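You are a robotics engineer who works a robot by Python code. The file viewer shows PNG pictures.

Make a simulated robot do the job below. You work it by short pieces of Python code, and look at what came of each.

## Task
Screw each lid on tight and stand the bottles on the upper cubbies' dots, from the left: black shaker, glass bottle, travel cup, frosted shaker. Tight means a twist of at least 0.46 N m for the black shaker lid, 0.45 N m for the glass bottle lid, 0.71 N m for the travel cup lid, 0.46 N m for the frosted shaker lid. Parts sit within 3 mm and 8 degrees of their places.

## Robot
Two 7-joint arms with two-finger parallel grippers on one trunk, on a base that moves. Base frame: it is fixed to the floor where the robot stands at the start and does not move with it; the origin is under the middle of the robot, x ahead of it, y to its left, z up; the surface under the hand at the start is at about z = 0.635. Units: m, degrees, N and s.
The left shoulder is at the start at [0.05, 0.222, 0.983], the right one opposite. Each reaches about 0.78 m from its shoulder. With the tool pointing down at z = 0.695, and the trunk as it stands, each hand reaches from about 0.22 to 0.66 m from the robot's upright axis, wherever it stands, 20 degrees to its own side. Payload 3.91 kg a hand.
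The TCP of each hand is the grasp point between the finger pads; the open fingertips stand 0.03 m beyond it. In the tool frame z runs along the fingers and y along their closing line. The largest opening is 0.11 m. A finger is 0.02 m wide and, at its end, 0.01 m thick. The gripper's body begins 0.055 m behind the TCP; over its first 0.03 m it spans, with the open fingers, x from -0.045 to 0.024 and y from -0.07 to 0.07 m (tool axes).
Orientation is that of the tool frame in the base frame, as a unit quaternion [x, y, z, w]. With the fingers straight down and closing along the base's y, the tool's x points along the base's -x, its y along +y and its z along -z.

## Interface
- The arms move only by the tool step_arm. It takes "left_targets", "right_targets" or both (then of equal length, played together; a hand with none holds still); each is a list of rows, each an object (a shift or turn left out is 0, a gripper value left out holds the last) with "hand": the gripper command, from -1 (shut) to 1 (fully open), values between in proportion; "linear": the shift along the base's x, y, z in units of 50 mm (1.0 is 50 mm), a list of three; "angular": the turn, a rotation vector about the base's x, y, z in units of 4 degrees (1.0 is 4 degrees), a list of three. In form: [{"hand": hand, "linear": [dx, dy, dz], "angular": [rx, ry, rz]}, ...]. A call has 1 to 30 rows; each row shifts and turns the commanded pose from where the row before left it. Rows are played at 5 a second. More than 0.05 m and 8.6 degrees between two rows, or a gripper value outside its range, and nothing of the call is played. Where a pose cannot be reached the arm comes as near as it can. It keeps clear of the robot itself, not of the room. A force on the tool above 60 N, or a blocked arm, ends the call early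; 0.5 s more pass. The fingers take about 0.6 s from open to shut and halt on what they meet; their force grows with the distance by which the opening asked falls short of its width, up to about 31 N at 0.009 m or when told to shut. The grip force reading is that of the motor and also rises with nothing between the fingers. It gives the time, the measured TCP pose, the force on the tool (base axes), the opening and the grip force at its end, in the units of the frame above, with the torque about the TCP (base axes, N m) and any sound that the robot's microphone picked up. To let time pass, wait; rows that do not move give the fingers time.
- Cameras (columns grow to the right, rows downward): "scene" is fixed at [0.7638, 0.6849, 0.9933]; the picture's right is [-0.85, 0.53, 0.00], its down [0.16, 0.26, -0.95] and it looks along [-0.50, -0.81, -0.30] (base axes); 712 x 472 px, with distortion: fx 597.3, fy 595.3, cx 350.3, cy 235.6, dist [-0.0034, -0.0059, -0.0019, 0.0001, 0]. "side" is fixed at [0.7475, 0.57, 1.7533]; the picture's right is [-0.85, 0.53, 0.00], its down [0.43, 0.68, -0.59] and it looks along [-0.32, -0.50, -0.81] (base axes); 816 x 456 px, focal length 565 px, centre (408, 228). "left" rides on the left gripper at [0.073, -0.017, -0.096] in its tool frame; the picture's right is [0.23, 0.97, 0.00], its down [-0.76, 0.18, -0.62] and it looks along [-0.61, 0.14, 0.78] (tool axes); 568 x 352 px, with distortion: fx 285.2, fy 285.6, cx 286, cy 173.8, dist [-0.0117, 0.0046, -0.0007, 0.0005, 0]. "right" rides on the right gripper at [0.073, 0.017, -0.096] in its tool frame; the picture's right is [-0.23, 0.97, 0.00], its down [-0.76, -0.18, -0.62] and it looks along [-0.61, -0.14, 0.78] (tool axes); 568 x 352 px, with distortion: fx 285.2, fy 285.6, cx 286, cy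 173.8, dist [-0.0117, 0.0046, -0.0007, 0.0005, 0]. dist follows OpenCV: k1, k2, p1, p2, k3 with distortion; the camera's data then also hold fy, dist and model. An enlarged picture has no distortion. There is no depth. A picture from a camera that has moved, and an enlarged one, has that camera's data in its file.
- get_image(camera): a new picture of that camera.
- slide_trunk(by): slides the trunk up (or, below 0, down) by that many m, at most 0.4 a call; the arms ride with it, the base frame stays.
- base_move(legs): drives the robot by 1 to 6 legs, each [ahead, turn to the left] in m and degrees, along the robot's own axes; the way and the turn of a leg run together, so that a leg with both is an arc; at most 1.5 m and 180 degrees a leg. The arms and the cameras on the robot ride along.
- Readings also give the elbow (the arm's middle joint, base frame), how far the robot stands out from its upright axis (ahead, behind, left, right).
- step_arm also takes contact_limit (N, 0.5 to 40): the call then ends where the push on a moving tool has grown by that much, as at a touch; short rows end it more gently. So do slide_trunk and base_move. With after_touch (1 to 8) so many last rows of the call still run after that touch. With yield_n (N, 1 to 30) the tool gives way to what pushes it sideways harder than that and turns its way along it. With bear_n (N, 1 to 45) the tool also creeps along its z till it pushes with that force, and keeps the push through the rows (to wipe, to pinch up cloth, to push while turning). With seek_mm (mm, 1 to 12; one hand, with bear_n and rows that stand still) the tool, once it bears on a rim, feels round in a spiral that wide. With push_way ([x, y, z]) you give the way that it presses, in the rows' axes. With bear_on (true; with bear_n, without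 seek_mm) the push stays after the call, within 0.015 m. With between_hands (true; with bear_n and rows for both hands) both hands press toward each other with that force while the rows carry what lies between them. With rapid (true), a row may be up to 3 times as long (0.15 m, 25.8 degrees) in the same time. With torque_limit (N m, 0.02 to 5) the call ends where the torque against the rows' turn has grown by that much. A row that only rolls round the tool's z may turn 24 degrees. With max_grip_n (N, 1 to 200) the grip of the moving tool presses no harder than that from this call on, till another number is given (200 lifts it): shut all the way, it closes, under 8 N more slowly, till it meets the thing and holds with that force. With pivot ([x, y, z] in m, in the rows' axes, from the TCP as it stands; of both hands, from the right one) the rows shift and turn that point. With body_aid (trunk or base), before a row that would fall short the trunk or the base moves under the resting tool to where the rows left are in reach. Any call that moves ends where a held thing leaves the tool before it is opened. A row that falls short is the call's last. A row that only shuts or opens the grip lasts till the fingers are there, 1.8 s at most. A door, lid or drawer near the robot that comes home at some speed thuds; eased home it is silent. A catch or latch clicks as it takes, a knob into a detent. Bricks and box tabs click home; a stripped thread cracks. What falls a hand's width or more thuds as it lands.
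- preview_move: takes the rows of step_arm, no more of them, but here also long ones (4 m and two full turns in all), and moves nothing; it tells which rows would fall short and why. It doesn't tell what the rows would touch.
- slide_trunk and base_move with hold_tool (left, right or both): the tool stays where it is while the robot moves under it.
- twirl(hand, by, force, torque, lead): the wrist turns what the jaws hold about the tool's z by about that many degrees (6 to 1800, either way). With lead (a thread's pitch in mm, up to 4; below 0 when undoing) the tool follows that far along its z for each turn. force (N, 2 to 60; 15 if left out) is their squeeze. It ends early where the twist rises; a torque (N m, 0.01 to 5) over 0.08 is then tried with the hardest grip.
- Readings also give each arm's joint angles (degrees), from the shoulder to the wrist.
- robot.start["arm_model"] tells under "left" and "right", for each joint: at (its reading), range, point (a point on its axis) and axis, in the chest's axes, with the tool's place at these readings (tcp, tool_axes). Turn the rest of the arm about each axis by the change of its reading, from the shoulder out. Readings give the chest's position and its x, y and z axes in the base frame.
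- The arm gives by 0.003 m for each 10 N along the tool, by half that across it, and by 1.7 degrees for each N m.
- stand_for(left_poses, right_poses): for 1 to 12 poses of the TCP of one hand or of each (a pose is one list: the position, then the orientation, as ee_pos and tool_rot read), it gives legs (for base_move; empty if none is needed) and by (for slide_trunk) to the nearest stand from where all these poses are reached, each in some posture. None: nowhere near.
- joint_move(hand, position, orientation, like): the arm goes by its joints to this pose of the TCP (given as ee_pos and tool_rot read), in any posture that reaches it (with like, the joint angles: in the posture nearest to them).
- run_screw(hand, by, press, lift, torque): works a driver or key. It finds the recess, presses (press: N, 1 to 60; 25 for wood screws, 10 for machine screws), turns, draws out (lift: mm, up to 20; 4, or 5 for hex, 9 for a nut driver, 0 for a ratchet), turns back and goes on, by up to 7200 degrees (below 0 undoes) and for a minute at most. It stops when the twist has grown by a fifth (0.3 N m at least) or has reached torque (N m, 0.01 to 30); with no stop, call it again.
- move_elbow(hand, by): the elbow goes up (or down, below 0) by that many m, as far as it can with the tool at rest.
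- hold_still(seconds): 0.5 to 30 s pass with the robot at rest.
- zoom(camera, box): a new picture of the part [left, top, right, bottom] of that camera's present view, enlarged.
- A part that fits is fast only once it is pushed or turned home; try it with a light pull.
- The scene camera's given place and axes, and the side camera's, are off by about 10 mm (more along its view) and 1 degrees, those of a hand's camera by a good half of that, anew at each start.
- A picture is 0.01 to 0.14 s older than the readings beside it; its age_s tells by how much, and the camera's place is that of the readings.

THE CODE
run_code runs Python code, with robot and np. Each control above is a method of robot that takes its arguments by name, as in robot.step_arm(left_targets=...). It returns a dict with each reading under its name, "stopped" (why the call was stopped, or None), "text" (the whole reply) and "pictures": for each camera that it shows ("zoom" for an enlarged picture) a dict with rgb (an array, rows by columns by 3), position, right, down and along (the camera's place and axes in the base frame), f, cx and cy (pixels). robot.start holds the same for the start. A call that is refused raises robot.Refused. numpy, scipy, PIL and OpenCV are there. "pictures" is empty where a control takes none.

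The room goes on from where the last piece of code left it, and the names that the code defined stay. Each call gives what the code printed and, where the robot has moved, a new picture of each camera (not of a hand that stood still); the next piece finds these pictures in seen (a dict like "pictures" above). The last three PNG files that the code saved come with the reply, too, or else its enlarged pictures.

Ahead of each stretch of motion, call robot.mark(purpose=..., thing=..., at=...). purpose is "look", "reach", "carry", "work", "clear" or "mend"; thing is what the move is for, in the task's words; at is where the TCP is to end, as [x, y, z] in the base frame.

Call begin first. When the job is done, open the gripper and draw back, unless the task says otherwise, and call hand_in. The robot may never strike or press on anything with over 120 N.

Request:
begin()

```text
The code runs in /workdir/runs/start0.
time: 0.0
left_ee_pos: [0.3412, 0.0013, 0.9587]
left_tool_rot: [0.0, 1.0, 0.0, -0.001]
left_force: [0.6, 0.1, 0.5]
left_wrist_torque: [-0.02, 0.02, -0.02]
left_gripper_width: 0.1101
left_grasp_force: 0.1
left_joint angles: [101.8, 13.3, -70.6, 101.6, -73.5, 108.8, -87.0]
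left_elbow: [0.3352, 0.271, 1.0523]
right_ee_pos: [0.283, -0.3861, 0.947]
right_tool_rot: [0.001, 1.0, 0.0, 0.0]
right_force: [-0.1, -0.9, 0.0]
right_wrist_torque: [-0.03, 0.03, 0.02]
right_gripper_width: 0.1101
right_grasp_force: 0.1
right_joint angles: [22.5, 122.3, -8.8, 120.9, 123.8, -88.1, 21.5]
right_elbow: [0.0112, -0.476, 1.134]
trunk travel left (down, up): [-0.225, 0.257]
robot x, y, heading: [0.0027, -0.0023, -0.0]
stands out: [0.402, 0.293, 0.331, 0.547]
chest position: [0.0, 0.0002, 0.9845]
chest axes: [[1.0, 0.0, 0.0], [0.0, 1.0, 0.0], [0.0, 0.0, 1.0]]
at 0 s; pictures: scene, right, left, side
```

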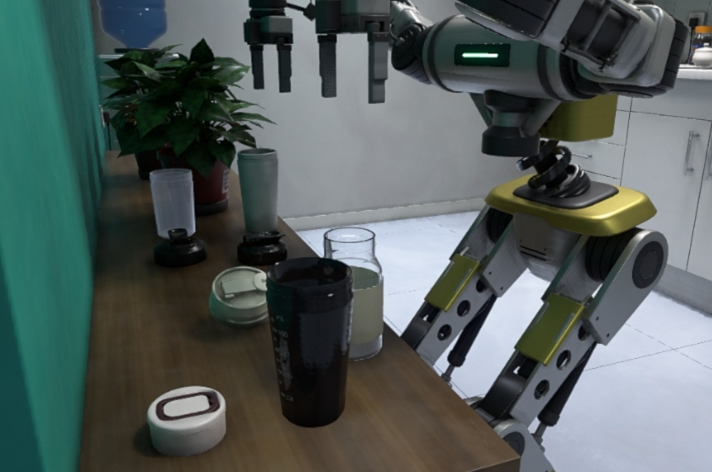

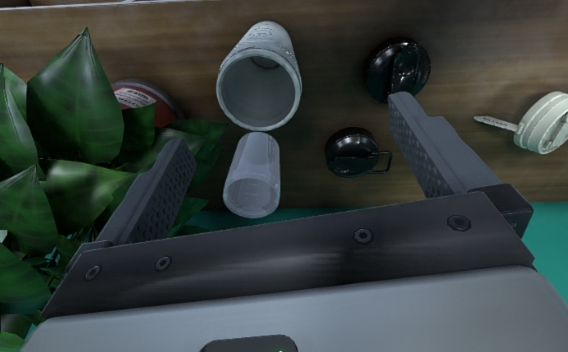

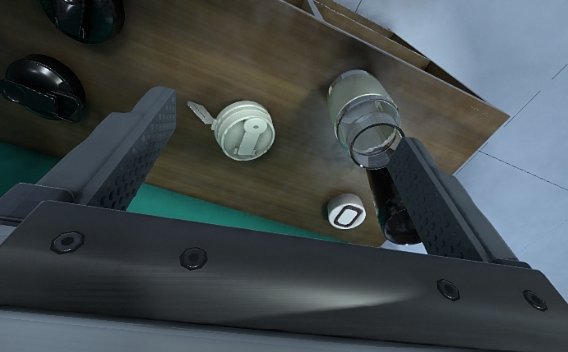

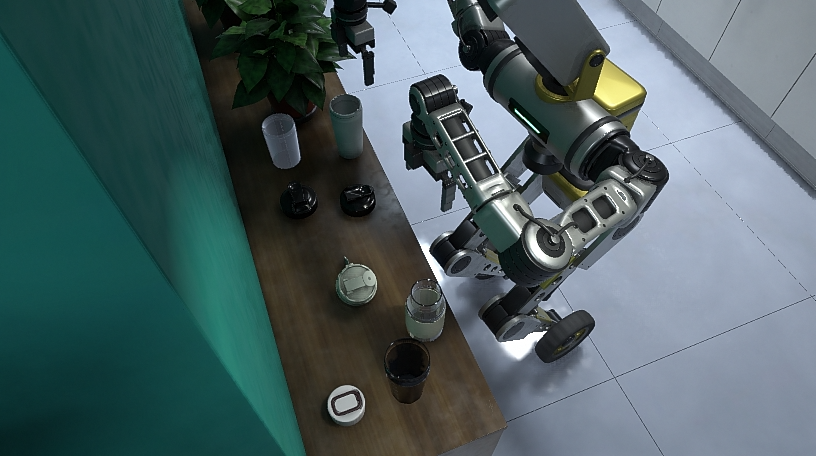

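```python
import json
s=robot.start
for k,v in s.items():
    if k not in('pictures','text'): print(k,v)
for c,p in s['pictures'].items():
    print(c,{k:(v if k!='rgb' else v.shape) for k,v in p.items()})
print([m for m in dir(robot) if not m.startswith('_')])
```

```text
stopped None
time 0.0
left_ee_pos [0.3412, 0.0013, 0.9587]
left_tool_rot [0.0, 1.0, 0.0, -0.001]
left_force [0.6, 0.1, 0.5]
left_wrist_torque [-0.02, 0.02, -0.02]
left_gripper_width 0.1101
left_grasp_force 0.1
left_joint angles [101.8, 13.3, -70.6, 101.6, -73.5, 108.8, -87.0]
left_elbow [0.3352, 0.271, 1.0523]
right_ee_pos [0.283, -0.3861, 0.947]
right_tool_rot [0.001, 1.0, 0.0, 0.0]
right_force [-0.1, -0.9, 0.0]
right_wrist_torque [-0.03, 0.03, 0.02]
right_gripper_width 0.1101
right_grasp_force 0.1
right_joint angles [22.5, 122.3, -8.8, 120.9, 123.8, -88.1, 21.5]
right_elbow [0.0112, -0.476, 1.134]
trunk travel left (down, up) [-0.225, 0.257]
robot x, y, heading [0.0027, -0.0023, -0.0]
stands out [0.402, 0.293, 0.331, 0.547]
chest position [0.0, 0.0002, 0.9845]
chest axes [[1.0, 0.0, 0.0], [0.0, 1.0, 0.0], [0.0, 0.0, 1.0]]
arm_model {'left': {'at': [101.82, 13.33, -70.61, 101.58, -73.47, 108.8, -87.03], 'range': [[-66.0, 170.0], [-23.0, 147.0], [-147.0, 147.0], [2.0, 144.0], [-164.0, 164.0], [-115.0, 115.0], [-172.0, 172.0]], 'point': [[0.05, 0.1578, 0.0], [0.05, 0.2222, 0.0], [0.135, 0.2428, 0.0178], [0.3363, 0.2725, 0.0667], [0.351, 0.1862, 0.1018], [0.3414, 0.0011, 0.1648], [0.3414, 0.0011, 0.1098]], 'axis': [[0.0, -1.0, 0.0], [-0.2048, 0.0, 0.9788], [-0.9524, -0.2306, -0.1993], [0.2682, -0.3231, -0.9076], [0.0492, 0.9455, -0.322], [0.9986, -0.052, 0.0001], [-0.0001, -0.0002, 1.0]], 'slides': [False, False, False, False, False, False, False], 'tcp': [0.3414, 0.0011, -0.0252], 'tool_axes': [[-1.0,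 0.0001, -0.0001], [0.0001, 1.0, 0.0002], [0.0001, 0.0002, -1.0]]}, 'right': {'at': [22.46, 122.26, -8.76, 120.9, 123.78, -88.13, 21.53], 'range': [[-66.0, 170.0], [-23.0, 147.0], [-147.0, 147.0], [2.0, 144.0], [-164.0, 164.0], [-115.0, 115.0], [-172.0, 172.0]], 'point': [[0.05, -0.1578, 0.0], [0.05, -0.2222, 0.0], [0.0318, -0.2977, 0.044], [0.0086, -0.4755, 0.152], [0.1007, -0.4573, 0.1602], [0.283, -0.3859, 0.154], [0.283, -0.3859, 0.099]], 'axis': [[0.0, -1.0, 0.0], [-0.9241, 0.0, -0.3821], [-0.204, -0.8456, 0.4933], [-0.1785, 0.5276, 0.8305], [0.9307, 0.3645, -0.0315], [0.3647, -0.9311, 0.0003], [0.0011, 0.0001, -1.0]], 'slides': [False, False, False, False, False, False, False], 'tcp': [0.2832, -0.3859, -0.036], 'tool_axes': [[-1.0, 0.0024, -0.0011], [0.0024, 1.0, 0.0001], [0.0011, 0.0001, -1.0]]}}
scene {'position': array([0.7638, 0.6849, 0.9933]), 'right': array([-0.8492,  0.5281,  0.    ]), 'down': array([ 0.1593,  0.2561, -0.9534]), 'along': array([-0.5035, -0.8096, -0.3016]), 'f': 597.3, 'cx': 350.3, 'cy': 235.6, 'fy': 595.3, 'dist': array([-0.0034, -0.0059, -0.0019,  0.0001,  0.    ]), 'model': 'radial', 'age_s': 0.088, 'rgb': (472, 712, 3)}
right {'position': array([ 0.21  , -0.3691,  1.0435]), 'right': array([0.2301, 0.9732, 0.0011]), 'down': array([ 0.7609, -0.1806,  0.6233]), 'along': array([ 0.6068, -0.1425, -0.782 ]), 'f': 285.2, 'cx': 286.0, 'cy': 173.8, 'fy': 285.6, 'dist': array([-0.0117,  0.0046, -0.0007,  0.0005,  0.    ]), 'model': 'radial', 'age_s': 0.04, 'rgb': (352, 568, 3)}
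left {'position': array([ 0.2668, -0.0162,  1.0523]), 'right': array([-2.268e-01,  9.740e-01,  7.000e-04]), 'down': array([0.7617, 0.1769, 0.6234]), 'along': array([ 0.607 ,  0.1419, -0.7819]), 'f': 285.2, 'cx': 286.0, 'cy': 173.8, 'fy': 285.6, 'dist': array([-0.0117,  0.0046, -0.0007,  0.0005,  0.    ]), 'model': 'radial', 'age_s': 0.047, 'rgb': (352, 568, 3)}
side {'position': array([0.7475, 0.57  , 1.7533]), 'right': array([-0.8454,  0.5342,  0.    ]), 'down': array([ 0.4314,  0.6827, -0.5897]), 'along': array([-0.315 , -0.4985, -0.8076]), 'f': 564.8, 'cx': 408.0, 'cy': 228.0, 'age_s': 0.085, 'rgb': (456, 816, 3)}
['Refused', 'start']
at 0 s; pictures: none, as the robot has not moved
```

```python
import cv2, os
from PIL import Image
from scipy.spatial.transform import Rotation as Rot
def save(p,name):
    Image.fromarray(p['rgb']).save(name)
Z={}
def zm(cam,box,name=None):
    r=robot.zoom(camera=cam,box=list(box))
    p=r['pictures']['zoom']
    if name:
        Z[name]=p; save(p,name+'.png')
    return p
p=zm('scene',[130,120,330,280],'z1'); print({k:(v if k!='rgb' else v.shape) for k,v in p.items()})
p=zm('scene',[190,210,410,440],'z2')
p=zm('scene',[120,360,260,470],'z3')
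```

```text
{'position': array([0.7638, 0.6849, 0.9933]), 'right': array([-0.8492,  0.5281,  0.    ]), 'down': array([ 0.1593,  0.2561, -0.9534]), 'along': array([-0.5035, -0.8096, -0.3016]), 'f': 1765.4, 'cx': 711.7, 'cy': 342.3, 'age_s': 0.088, 'rgb': (475, 712, 3)}
at 0 s; pictures: z1.png, z2.png, z3.png
```

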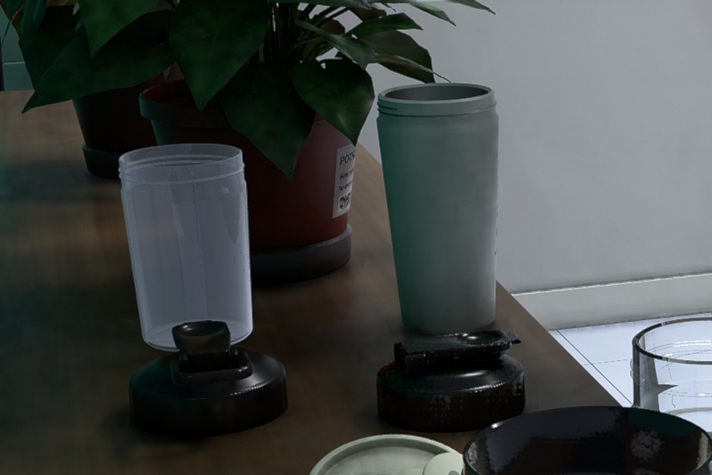

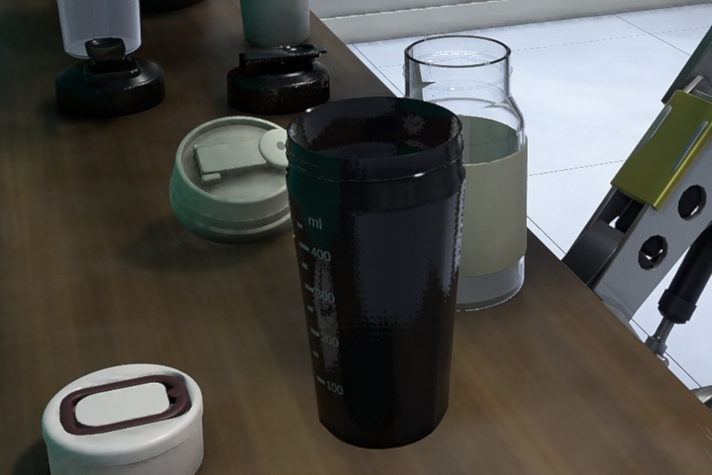

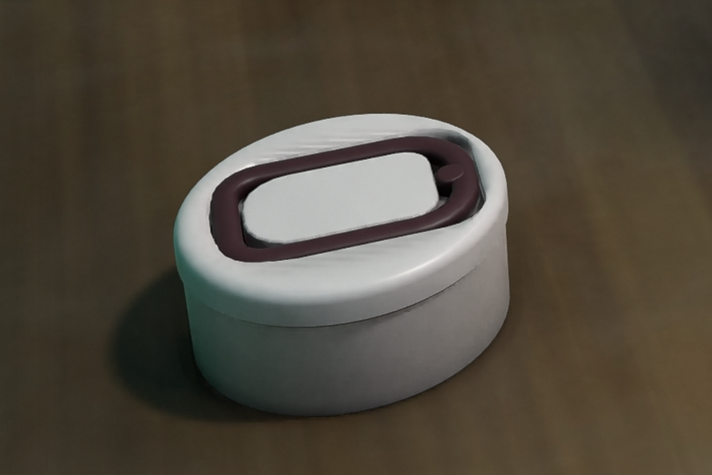

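```python
p=zm('side',[240,80,420,230],'s1')
p=zm('side',[310,240,470,350],'s2')
p=zm('side',[310,325,470,440],'s3')
```

```text
at 0 s; pictures: s1.png, s2.png, s3.png
```

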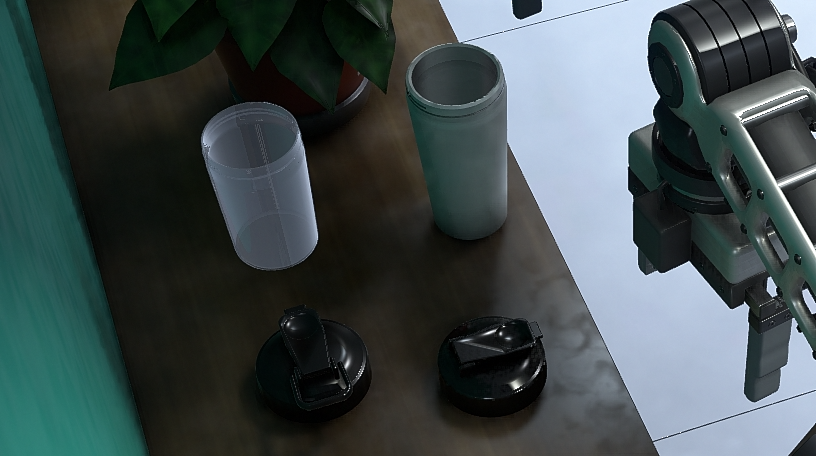

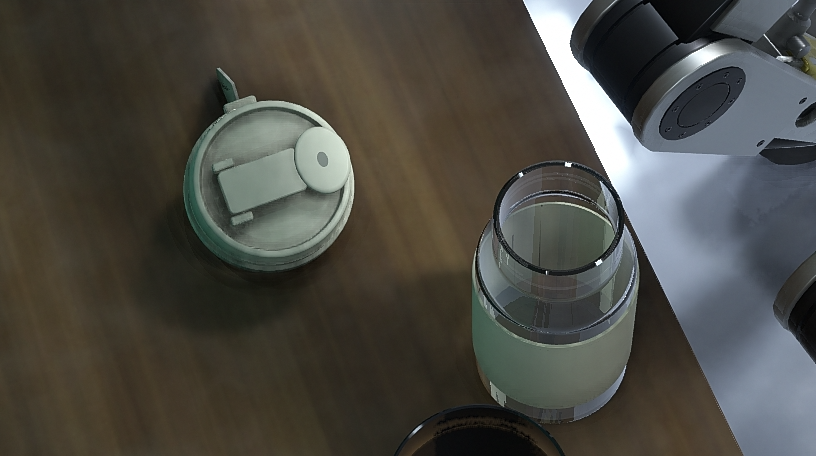

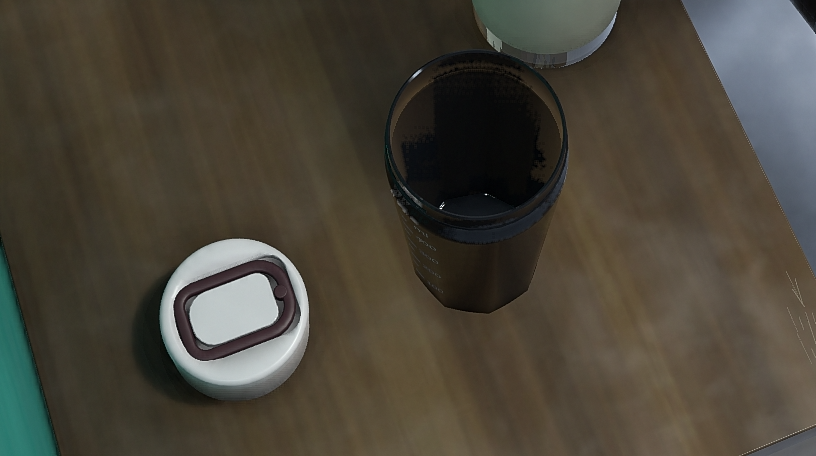

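```python
p=zm('right',[300,20,460,190],'r1')
p=zm('left',[170,80,310,175],'l1')
p=zm('left',[280,0,520,260],'l2')
```

```text
at 0 s; pictures: r1.png, l1.png, l2.png
```

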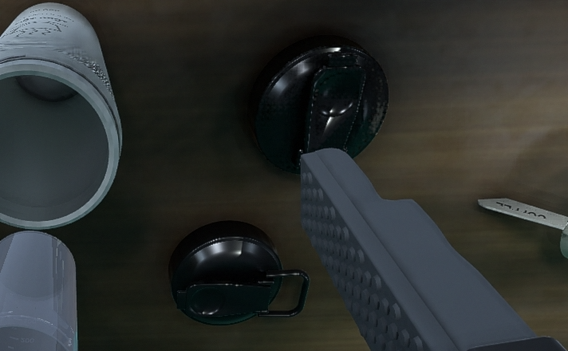

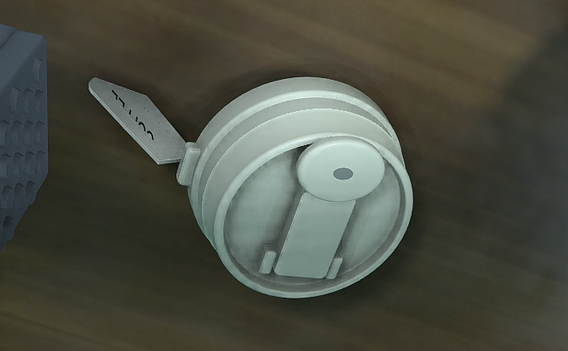

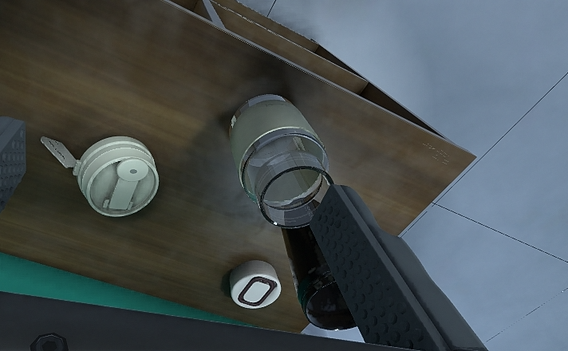

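```python
np.set_printoptions(precision=4,suppress=True,linewidth=160)
def camR(p):
    R=np.array([p['right'],p['down'],p['along']],float).T
    U,S,Vt=np.linalg.svd(R); return U@Vt
def Kd(p):
    K=np.array([[p['f'],0,p['cx']],[0,p.get('fy',p['f']),p['cy']],[0,0,1.]])
    return K,np.array(p.get('dist',np.zeros(5)),float)
def ray(p,uv):
    K,d=Kd(p); uv=np.array(uv,float).reshape(-1,1,2)
    n=cv2.undistortPoints(uv,K,d).reshape(-1,2)
    v=np.c_[n,np.ones(len(n))]@camR(p).T
    return np.squeeze(v/np.linalg.norm(v,axis=1,keepdims=True))
def onz(p,uv,z):
    v=np.atleast_2d(ray(p,uv)); o=np.array(p['position'])
    return np.squeeze(o+v*((z-o[2])/v[:,2:3]))
def onax(p,uv,ax,val):
    v=np.atleast_2d(ray(p,uv)); o=np.array(p['position'])
    return np.squeeze(o+v*((val-o[ax])/v[:,ax:ax+1]))
def proj(p,X):
    K,d=Kd(p); X=np.atleast_2d(np.array(X,float))
    Y=(X-np.array(p['position']))@camR(p)
    uv,_=cv2.projectPoints(Y,np.zeros(3),np.zeros(3),K,d)
    return np.squeeze(uv.reshape(-1,2))
def tri(obs):
    A=np.zeros((3,3));b=np.zeros(3)
    for p,uv in obs:
        v=ray(p,uv);M=np.eye(3)-np.outer(v,v);A+=M;b+=M@np.array(p['position'])
    X=np.linalg.solve(A,b)
    res=[np.linalg.norm(np.cross(X-np.array(p['position']),ray(p,uv))) for p,uv in obs]
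    return X,np.array(res)
S0=robot.start['pictures']
sc,sd,rc,lc=S0['scene'],S0['side'],S0['right'],S0['left']
print('corner front-left',tri([(sc,(520,457)),(sd,(507,427)),(lc,(509,115))]))
print('front edge',onz(sd,[(507,427),(420,247),(345,95)],0.635))
print('front edge scene',onz(sc,[(520,457),(385,321),(282,219)],0.635))
print('back edge',onz(sd,[(305,455),(240,215),(190,30)],0.635))
print('white lid',tri([(Z['z3'],(340,196)),(Z['s3'],(233,310)),(Z['l2'],(256,291))]))
print('glass rim',tri([(Z['z2'],(457,49)),(Z['s2'],(558,217)),(Z['l2'],(296,196))]))
print('black rim',tri([(Z['z2'],(374,128)),(Z['s3'],(476,135))]))
print('travel rim',tri([(Z['z1'],(436,93)),(Z['s1'],(455,76)),(rc,(259,90))]))
print('frost rim',tri([(Z['z1'],(181,154)),(Z['s1'],(250,135)),(rc,(251,198))]))
print('travel lid btn',tri([(Z['z2'],(283,144)),(Z['s2'],(322,159)),(Z['l1'],(343,173))]))
print('lidA (front)',onz(Z['s1'],(492,360),0.66),'lidB',onz(Z['s1'],(314,365),0.66))
```

```text
corner front-left (array([0.397 , 0.385 , 0.6352]), array([0.0059, 0.0083, 0.0054]))
front edge [[ 0.4048  0.389   0.635 ]
 [ 0.3171 -0.0574  0.635 ]
 [ 0.2085 -0.6321  0.635 ]]
front edge scene [[ 0.39    0.3777  0.635 ]
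 [ 0.3308  0.0785  0.635 ]
 [ 0.2286 -0.4577  0.635 ]]
back edge [[ 0.7609  0.2258  0.635 ]
 [ 0.644  -0.378   0.635 ]
 [ 0.487  -1.187   0.635 ]]
white lid (array([0.6435, 0.1927, 0.67  ]), array([0.0054, 0.0075, 0.0035]))
glass rim (array([0.4172, 0.1225, 0.7833]), array([0.0032, 0.0051, 0.0036]))
black rim (array([0.5274, 0.2254, 0.7945]), array([0.0036, 0.0036]))
travel rim (array([ 0.3016, -0.4172,  0.7978]), array([0.005 , 0.0057, 0.0019]))
frost rim (array([ 0.4597, -0.4796,  0.762 ]), array([0.0063, 0.0084, 0.0032]))
travel lid btn (array([ 0.4725, -0.0124,  0.6936]), array([0.0055, 0.0061, 0.0006]))
lidA (front) [ 0.3784 -0.249   0.66  ] lidB [ 0.5041 -0.3222  0.66  ]
at 0 s; pictures: none, as the robot has not moved
```

```python
def bright(p,name,g=0.6):
    im=(255*(p['rgb']/255.)**g).astype(np.uint8); Image.fromarray(im).save(name)
p=zm('left',[270,0,520,155],'l3'); bright(p,'l3.png')
p=zm('right',[0,0,200,60],'r2'); bright(p,'r2.png')
p=zm('right',[368,0,568,60],'r3'); bright(p,'r3.png')
```

```text
at 0 s; pictures: l3.png, r2.png, r3.png
```

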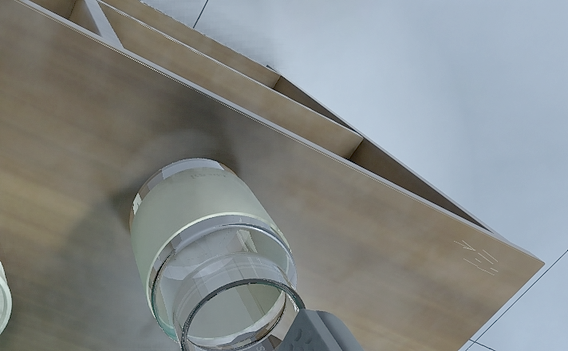

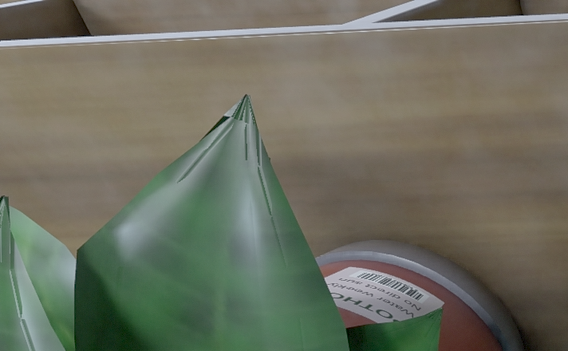

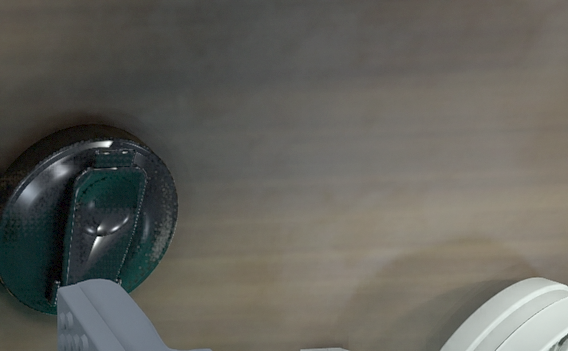

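```python
print(onz(Z['l3'],[(544,262),(126,53),(20,0)],0.635))
print(onz(Z['r2'],[(0,43),(568,20),(362,26)],0.635))
def onplane(p,uv,P0,n):
    v=np.atleast_2d(ray(p,uv)); o=np.array(p['position'])
    return np.squeeze(o+v*(((np.array(P0)-o)@n)/(v@n))[:,None])
e=onz(Z['l3'],[(544,262),(20,0)],0.635); t=e[0]-e[1]; t/=np.linalg.norm(t); n=np.array([t[1],-t[0],0]); print(t,n,np.degrees(np.arctan2(n[1],n[0])))
print(onplane(Z['l3'],[(363,137),(281,74),(118,48),(105,48),(90,0)],e[0],n))
```

```text
[[ 0.3923  0.3851  0.635 ]
 [ 0.3318  0.0526  0.635 ]
 [ 0.3198 -0.0132  0.635 ]]
[[ 0.1857 -0.7334  0.635 ]
 [ 0.2357 -0.4838  0.635 ]
 [ 0.217  -0.5729  0.635 ]]
[0.179  0.9838 0.    ] [ 0.9838 -0.179   0.    ] -10.313812728368278
[[0.3819 0.328  0.4252]
 [0.3804 0.3195 0.188 ]
 [0.3309 0.0479 0.6312]
 [0.329  0.0373 0.6546]
 [0.3299 0.0424 0.4557]]
at 0 s; pictures: none, as the robot has not moved
```

```python
def tool(r,h):
    return np.array(r[h+'_ee_pos']),Rot.from_quat(r[h+'_tool_rot']).as_matrix()
def tips(r,h,w=None):
    P,R=tool(r,h); w=r[h+'_gripper_width'] if w is None else w
    pts=[]
    for sy in(1,-1):
        for x,y in((0.01,0),(-0.01,0),(-0.01,0.01),(0.01,0.01)):
            pts.append(P+R@np.array([x,sy*(w/2+y),0.03]))
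    return np.array(pts)
def show(p,name,pts=None,curves=None,g=0.7,scale=1):
    im=(255*(p['rgb']/255.)**g).astype(np.uint8).copy()
    if scale!=1: im=cv2.resize(im,None,fx=scale,fy=scale,interpolation=cv2.INTER_CUBIC)
    f=lambda uv:tuple(np.round(((np.array(uv)+0.5)*scale-0.5)*16).astype(int).tolist())
    if pts is not None:
        for uv in np.atleast_2d(proj(p,pts)):
            if np.all(np.abs(uv)<1e4): cv2.circle(im,f(uv),32,(255,0,0),-1,cv2.LINE_AA,4)
    for c in curves or []:
        uv=proj(p,c)
        for q in uv:
            if np.all(np.abs(q)<1e4): cv2.circle(im,f(q),12,(255,255,0),-1,cv2.LINE_AA,4)
    Image.fromarray(im).save(name)
r0=robot.start
p=zm('scene',[240,20,400,126],'c1'); show(p,'c1.png',np.r_[tips(r0,'left'),tips(r0,'right')])
p=zm('side',[390,135,530,215],'c2'); show(p,'c2.png',tips(r0,'left'))
p=zm('side',[290,10,430,90],'c3'); show(p,'c3.png',tips(r0,'right'))
print(proj(Z['c1'],tips(r0,'left')),proj(Z['c1'],tips(r0,'right')),proj(Z['c2'],tips(r0,'left')),proj(Z['c3'],tips(r0,'right')))
```

```text
[[617.2803 362.8757]
 [557.6607 366.3257]
 [577.691  369.0479]
 [637.6915 365.523 ]
 [418.7112 337.1222]
 [363.1111 339.8857]
 [347.5026 337.7645]
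 [402.7551 335.0528]] [[199.2604 316.2773]
 [154.7882 318.0837]
 [165.2799 319.5666]
 [209.9874 317.7329]
 [ 90.8851 301.5706]
 [ 48.8718 303.1135]
 [ 40.0455 301.866 ]
 [ 81.8471 300.3442]] [[348.812  395.4485]
 [298.2361 421.2501]
 [315.6358 441.8262]
 [366.3482 415.7789]
 [166.171  183.7059]
 [117.0755 207.0175]
 [101.5114 188.6121]
 [150.4746 165.5085]] [[478.7225 417.1335]
 [434.7251 434.8874]
 [447.3259 449.1239]
 [491.434  431.2297]
 [345.0814 268.9352]
 [302.2775 285.2478]
 [290.7909 272.2702]
 [333.4888 256.0797]]
at 0 s; pictures: c1.png, c2.png, c3.png
```

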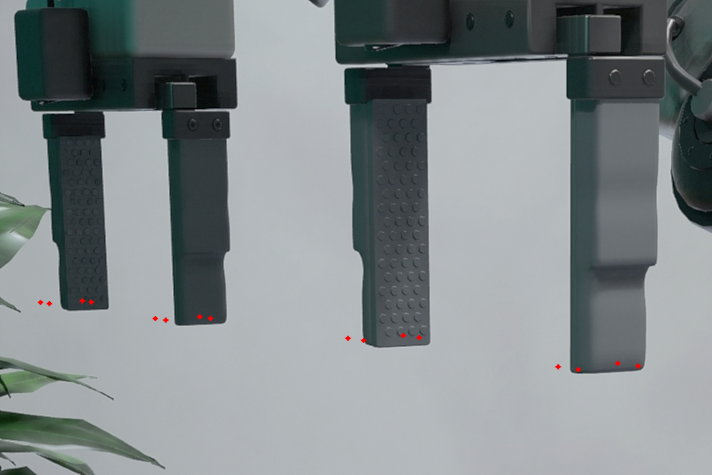

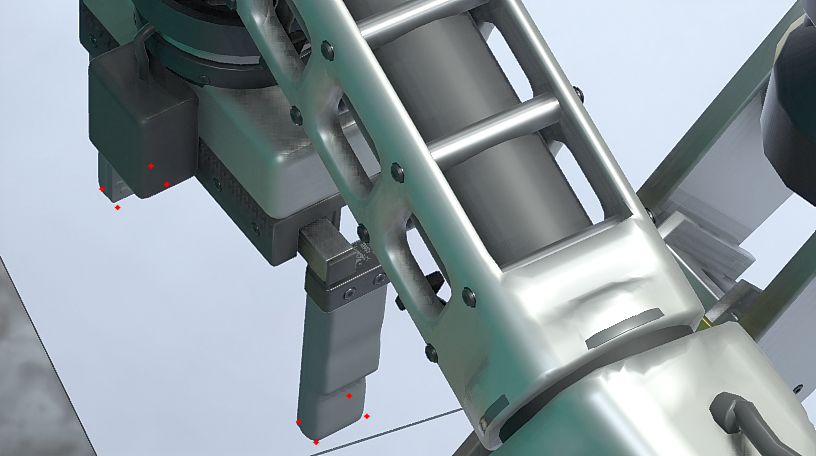

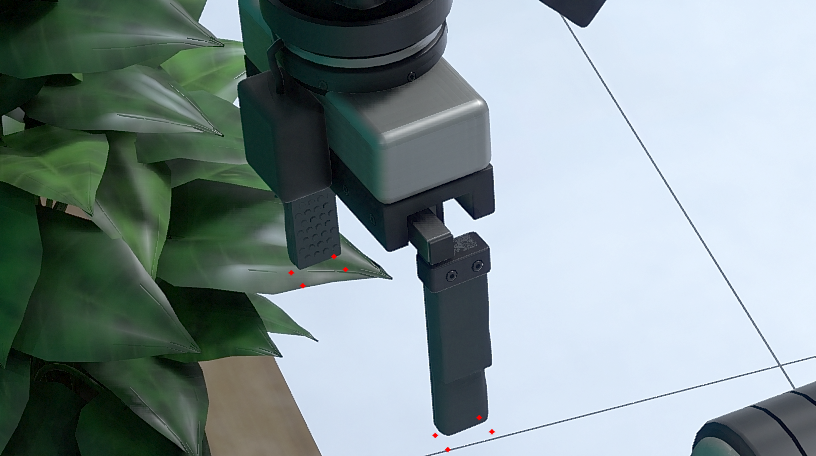

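```python
p=zm('left',[100,70,220,145],'h1'); show(p,'h1.png',tips(r0,'left'),g=0.6)
p=zm('left',[360,120,480,195],'h2'); show(p,'h2.png',tips(r0,'left'),g=0.6)
print(proj(Z['h1'],tips(r0,'left')),proj(Z['h2'],tips(r0,'left')))
show(lc,'h0.png',tips(r0,'left'),scale=2)
for h,c in(('left',lc),('right',rc)):
    P,R=tool(r0,h); print(R.T@(c['position']-P)); print(R.T@camR(c))
```

```text
[[1383.196   346.4288]
 [1305.8525  484.8859]
 [1383.1298  499.6194]
 [1466.1098  363.7117]
 [ 350.9651  131.2655]
 [ 353.2924  303.2743]
 [ 256.3254  284.7869]
 [ 244.819   109.1399]] [[ 167.2697  112.7373]
 [  89.7633  251.4861]
 [ 167.2035  266.2506]
 [ 250.3583  130.0566]
 [-867.1357 -102.8793]
 [-864.8035   69.4919]
 [-961.9748   50.9655]
 [-973.5055 -125.0515]]
[ 0.0746 -0.0175 -0.0935]
[[ 0.2268 -0.7604 -0.6086]
 [ 0.9739  0.1769  0.1419]
 [-0.0002 -0.6249  0.7807]]
[ 0.073   0.0169 -0.0965]
[[-0.2281 -0.7612 -0.6071]
 [ 0.9736 -0.1791 -0.1413]
 [-0.0011 -0.6233  0.782 ]]
at 0 s; pictures: h1.png, h2.png, h0.png
```

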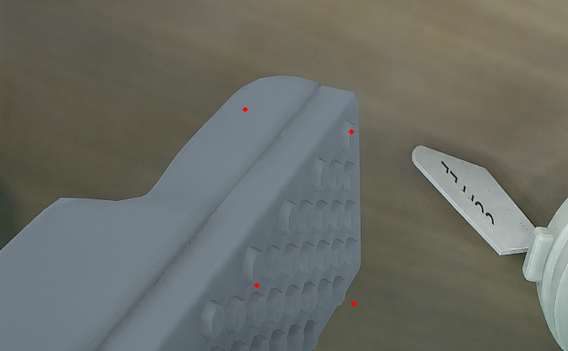

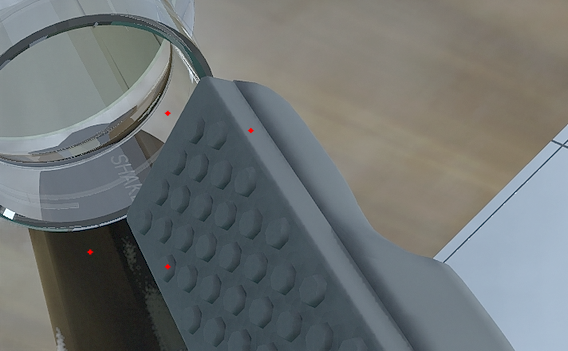

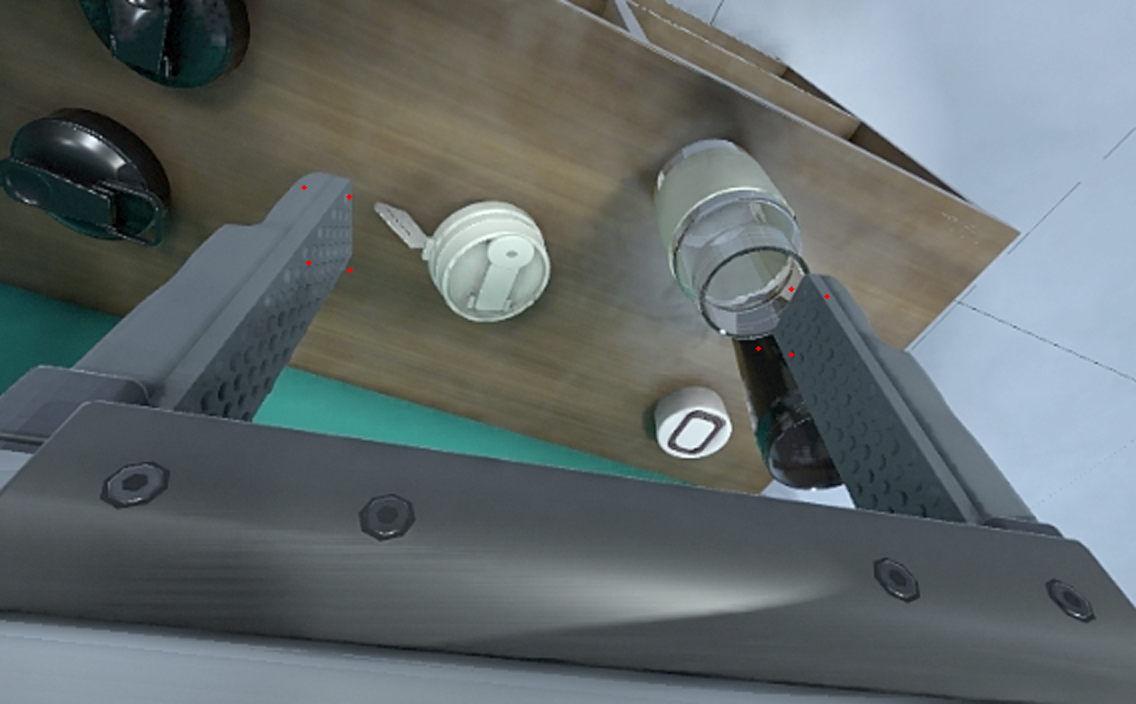

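```python
p=zm('right',[110,125,230,200],'h3'); show(p,'h3.png',tips(r0,'right'),g=0.6)
p=zm('right',[360,75,480,150],'h4'); show(p,'h4.png',tips(r0,'right'),g=0.6)
print(proj(Z['h3'],tips(r0,'right')),proj(Z['h4'],tips(r0,'right')))
show(rc,'h00.png',tips(r0,'right'),scale=2)
```

```text
[[1346.2704 -152.5354]
 [1344.651    20.3071]
 [1440.6788    1.529 ]
 [1451.2581 -174.9358]
 [ 323.5021   65.6845]
 [ 399.8982  205.0531]
 [ 323.141   220.0629]
 [ 241.2062   83.2433]] [[ 176.2167   80.9641]
 [ 174.5956  253.9885]
 [ 270.7244  235.1906]
 [ 281.3149   58.5401]
 [-847.6278  299.4136]
 [-771.1514  438.9288]
 [-847.9893  453.9544]
 [-930.0103  316.9909]]
at 0 s; pictures: h3.png, h4.png, h00.png
```

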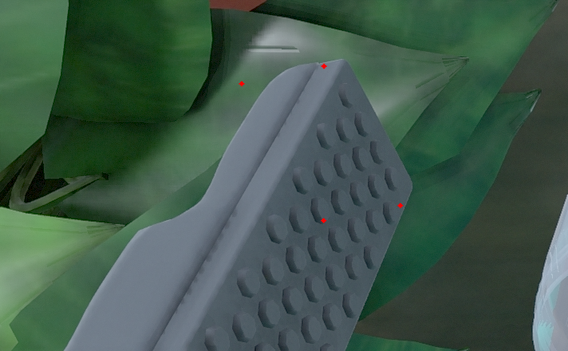

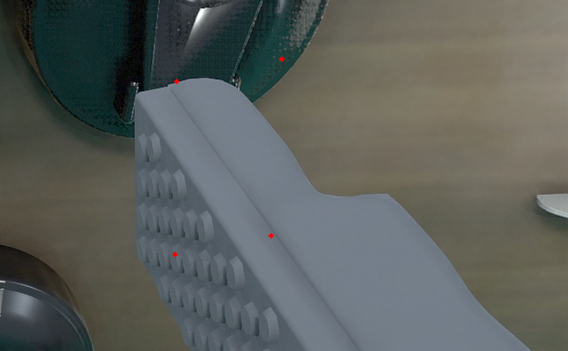

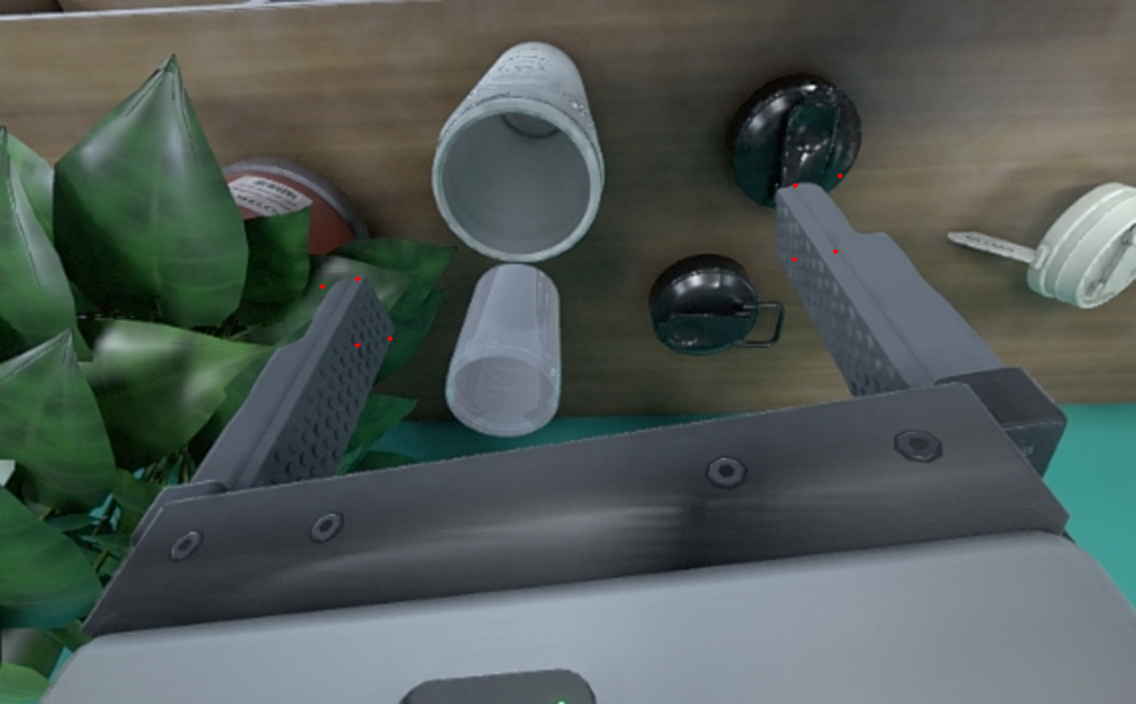

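```python
def montage(ps,name,cols=2,g=0.6):
    ims=[(255*(p['rgb']/255.)**g).astype(np.uint8) for p in ps]
    H=max(i.shape[0] for i in ims);W=max(i.shape[1] for i in ims)
    rows=(len(ims)+cols-1)//cols
    M=np.zeros((H*rows,W*cols,3),np.uint8)
    for k,i in enumerate(ims): M[(k//cols)*H:(k//cols)*H+i.shape[0],(k%cols)*W:(k%cols)*W+i.shape[1]]=i
    Image.fromarray(M).save(name); print(name,'tile',W,H)
def zc(cam,uv,half=(48,30)):
    W,H={'left':(568,352),'right':(568,352),'scene':(712,472),'side':(816,456)}[cam]
    x0=int(round(min(max(uv[0]-half[0],0),W-2*half[0])));y0=int(round(min(max(uv[1]-half[1],0),H-2*half[1])))
    return zm(cam,[x0,y0,x0+2*half[0],y0+2*half[1]])
LS=[zc('left',uv) for uv in[(67,242),(193,258),(448,289),(535,300)]]
RS=[zc('right',uv) for uv in[(93,272),(163,263),(363,235),(458,222)]]
montage(LS,'ls.png');montage(RS,'rs.png')
print([(p['f'],p['cx'],p['cy']) for p in LS+RS])
```

```text
ls.png tile 568 351
rs.png tile 568 351
[(1647.8, 1558.5, -221.7), (1654.5, 825.7, -314.3), (1647.8, -656.4, -493.4), (1650.0, -1077.5, -559.2), (1645.5, 1405.5, -394.8), (1652.2, 1000.2, -343.5), (1663.6, -166.0, -182.1), (1659.0, -720.1, -106.4)]
at 0 s; pictures: ls.png, rs.png
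```

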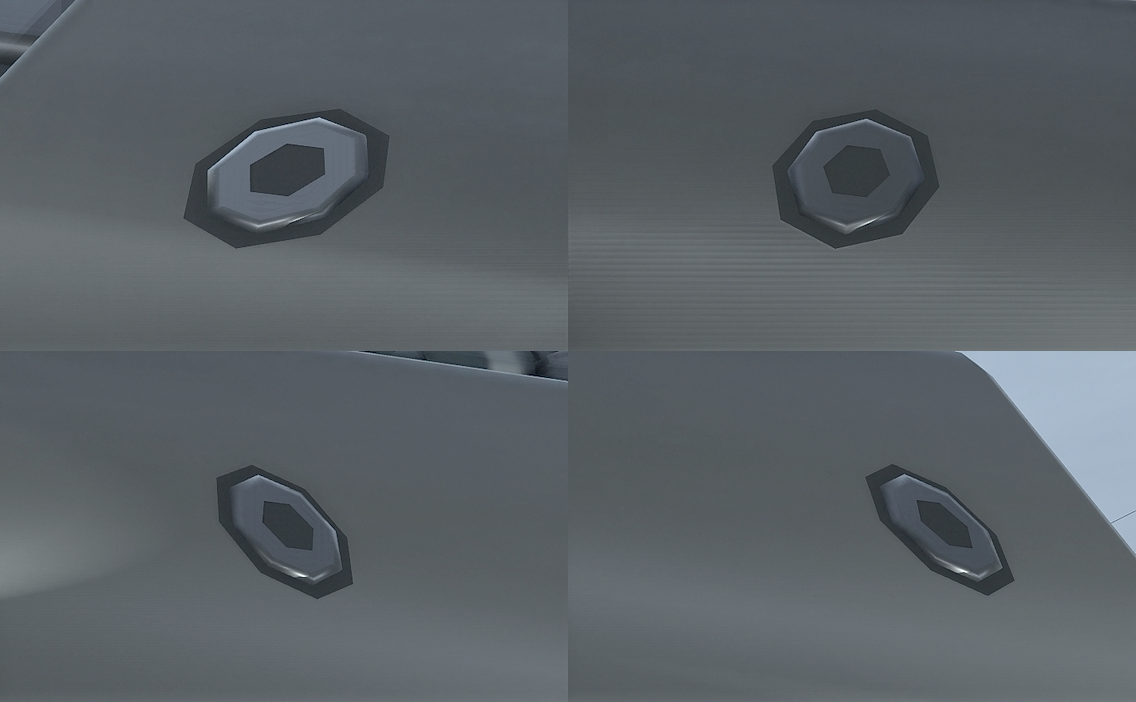

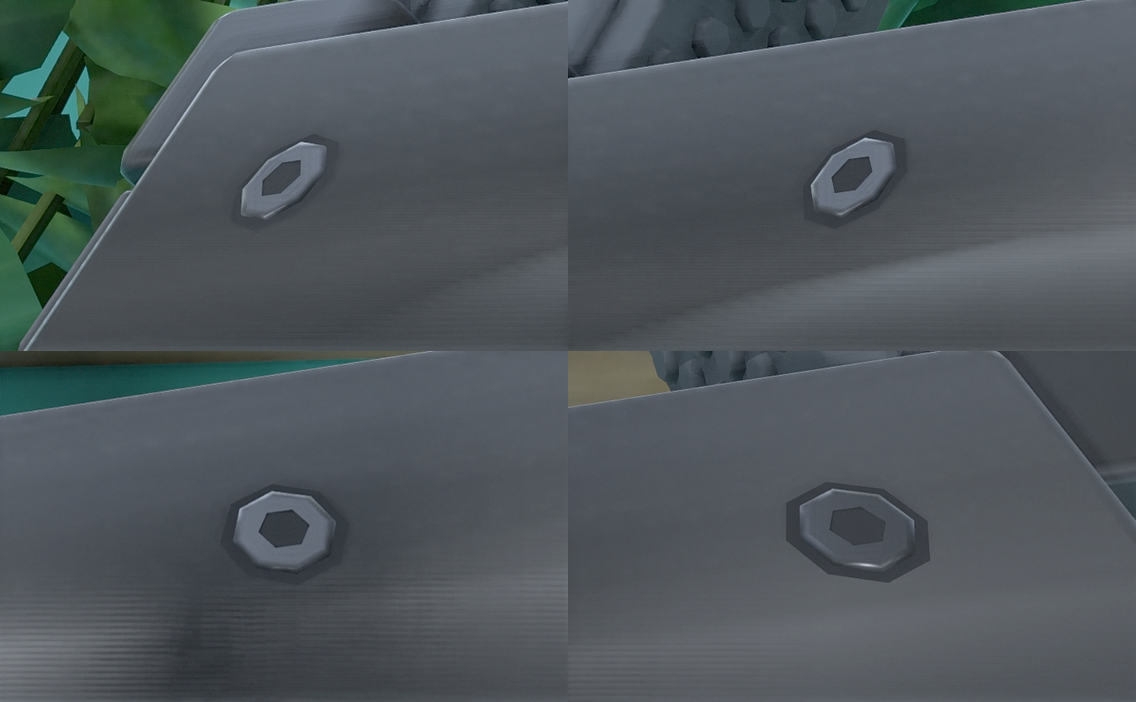

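```python
A1=[zc('scene',(520,450),(60,40)),zc('side',(507,425),(68,38)),zc('left',(509,115)),zc('left',(382,243))]
montage(A1,'a1.png')
A2=[zc('left',(346,212)),zc('right',(515,125)),zc('right',(355,152)),zc('left',(48,88))]
montage(A2,'a2.png',g=0.45)
A3=[zc('scene',(180,245),(60,40)),zc('scene',(262,245),(60,40)),zc('side',(298,200),(68,38)),zc('side',(358,200),(68,38))]
montage(A3,'a3.png',g=0.45)
```

```text
a1.png tile 816 475
a2.png tile 568 351
a3.png tile 816 475
at 0 s; pictures: a1.png, a2.png, a3.png
```

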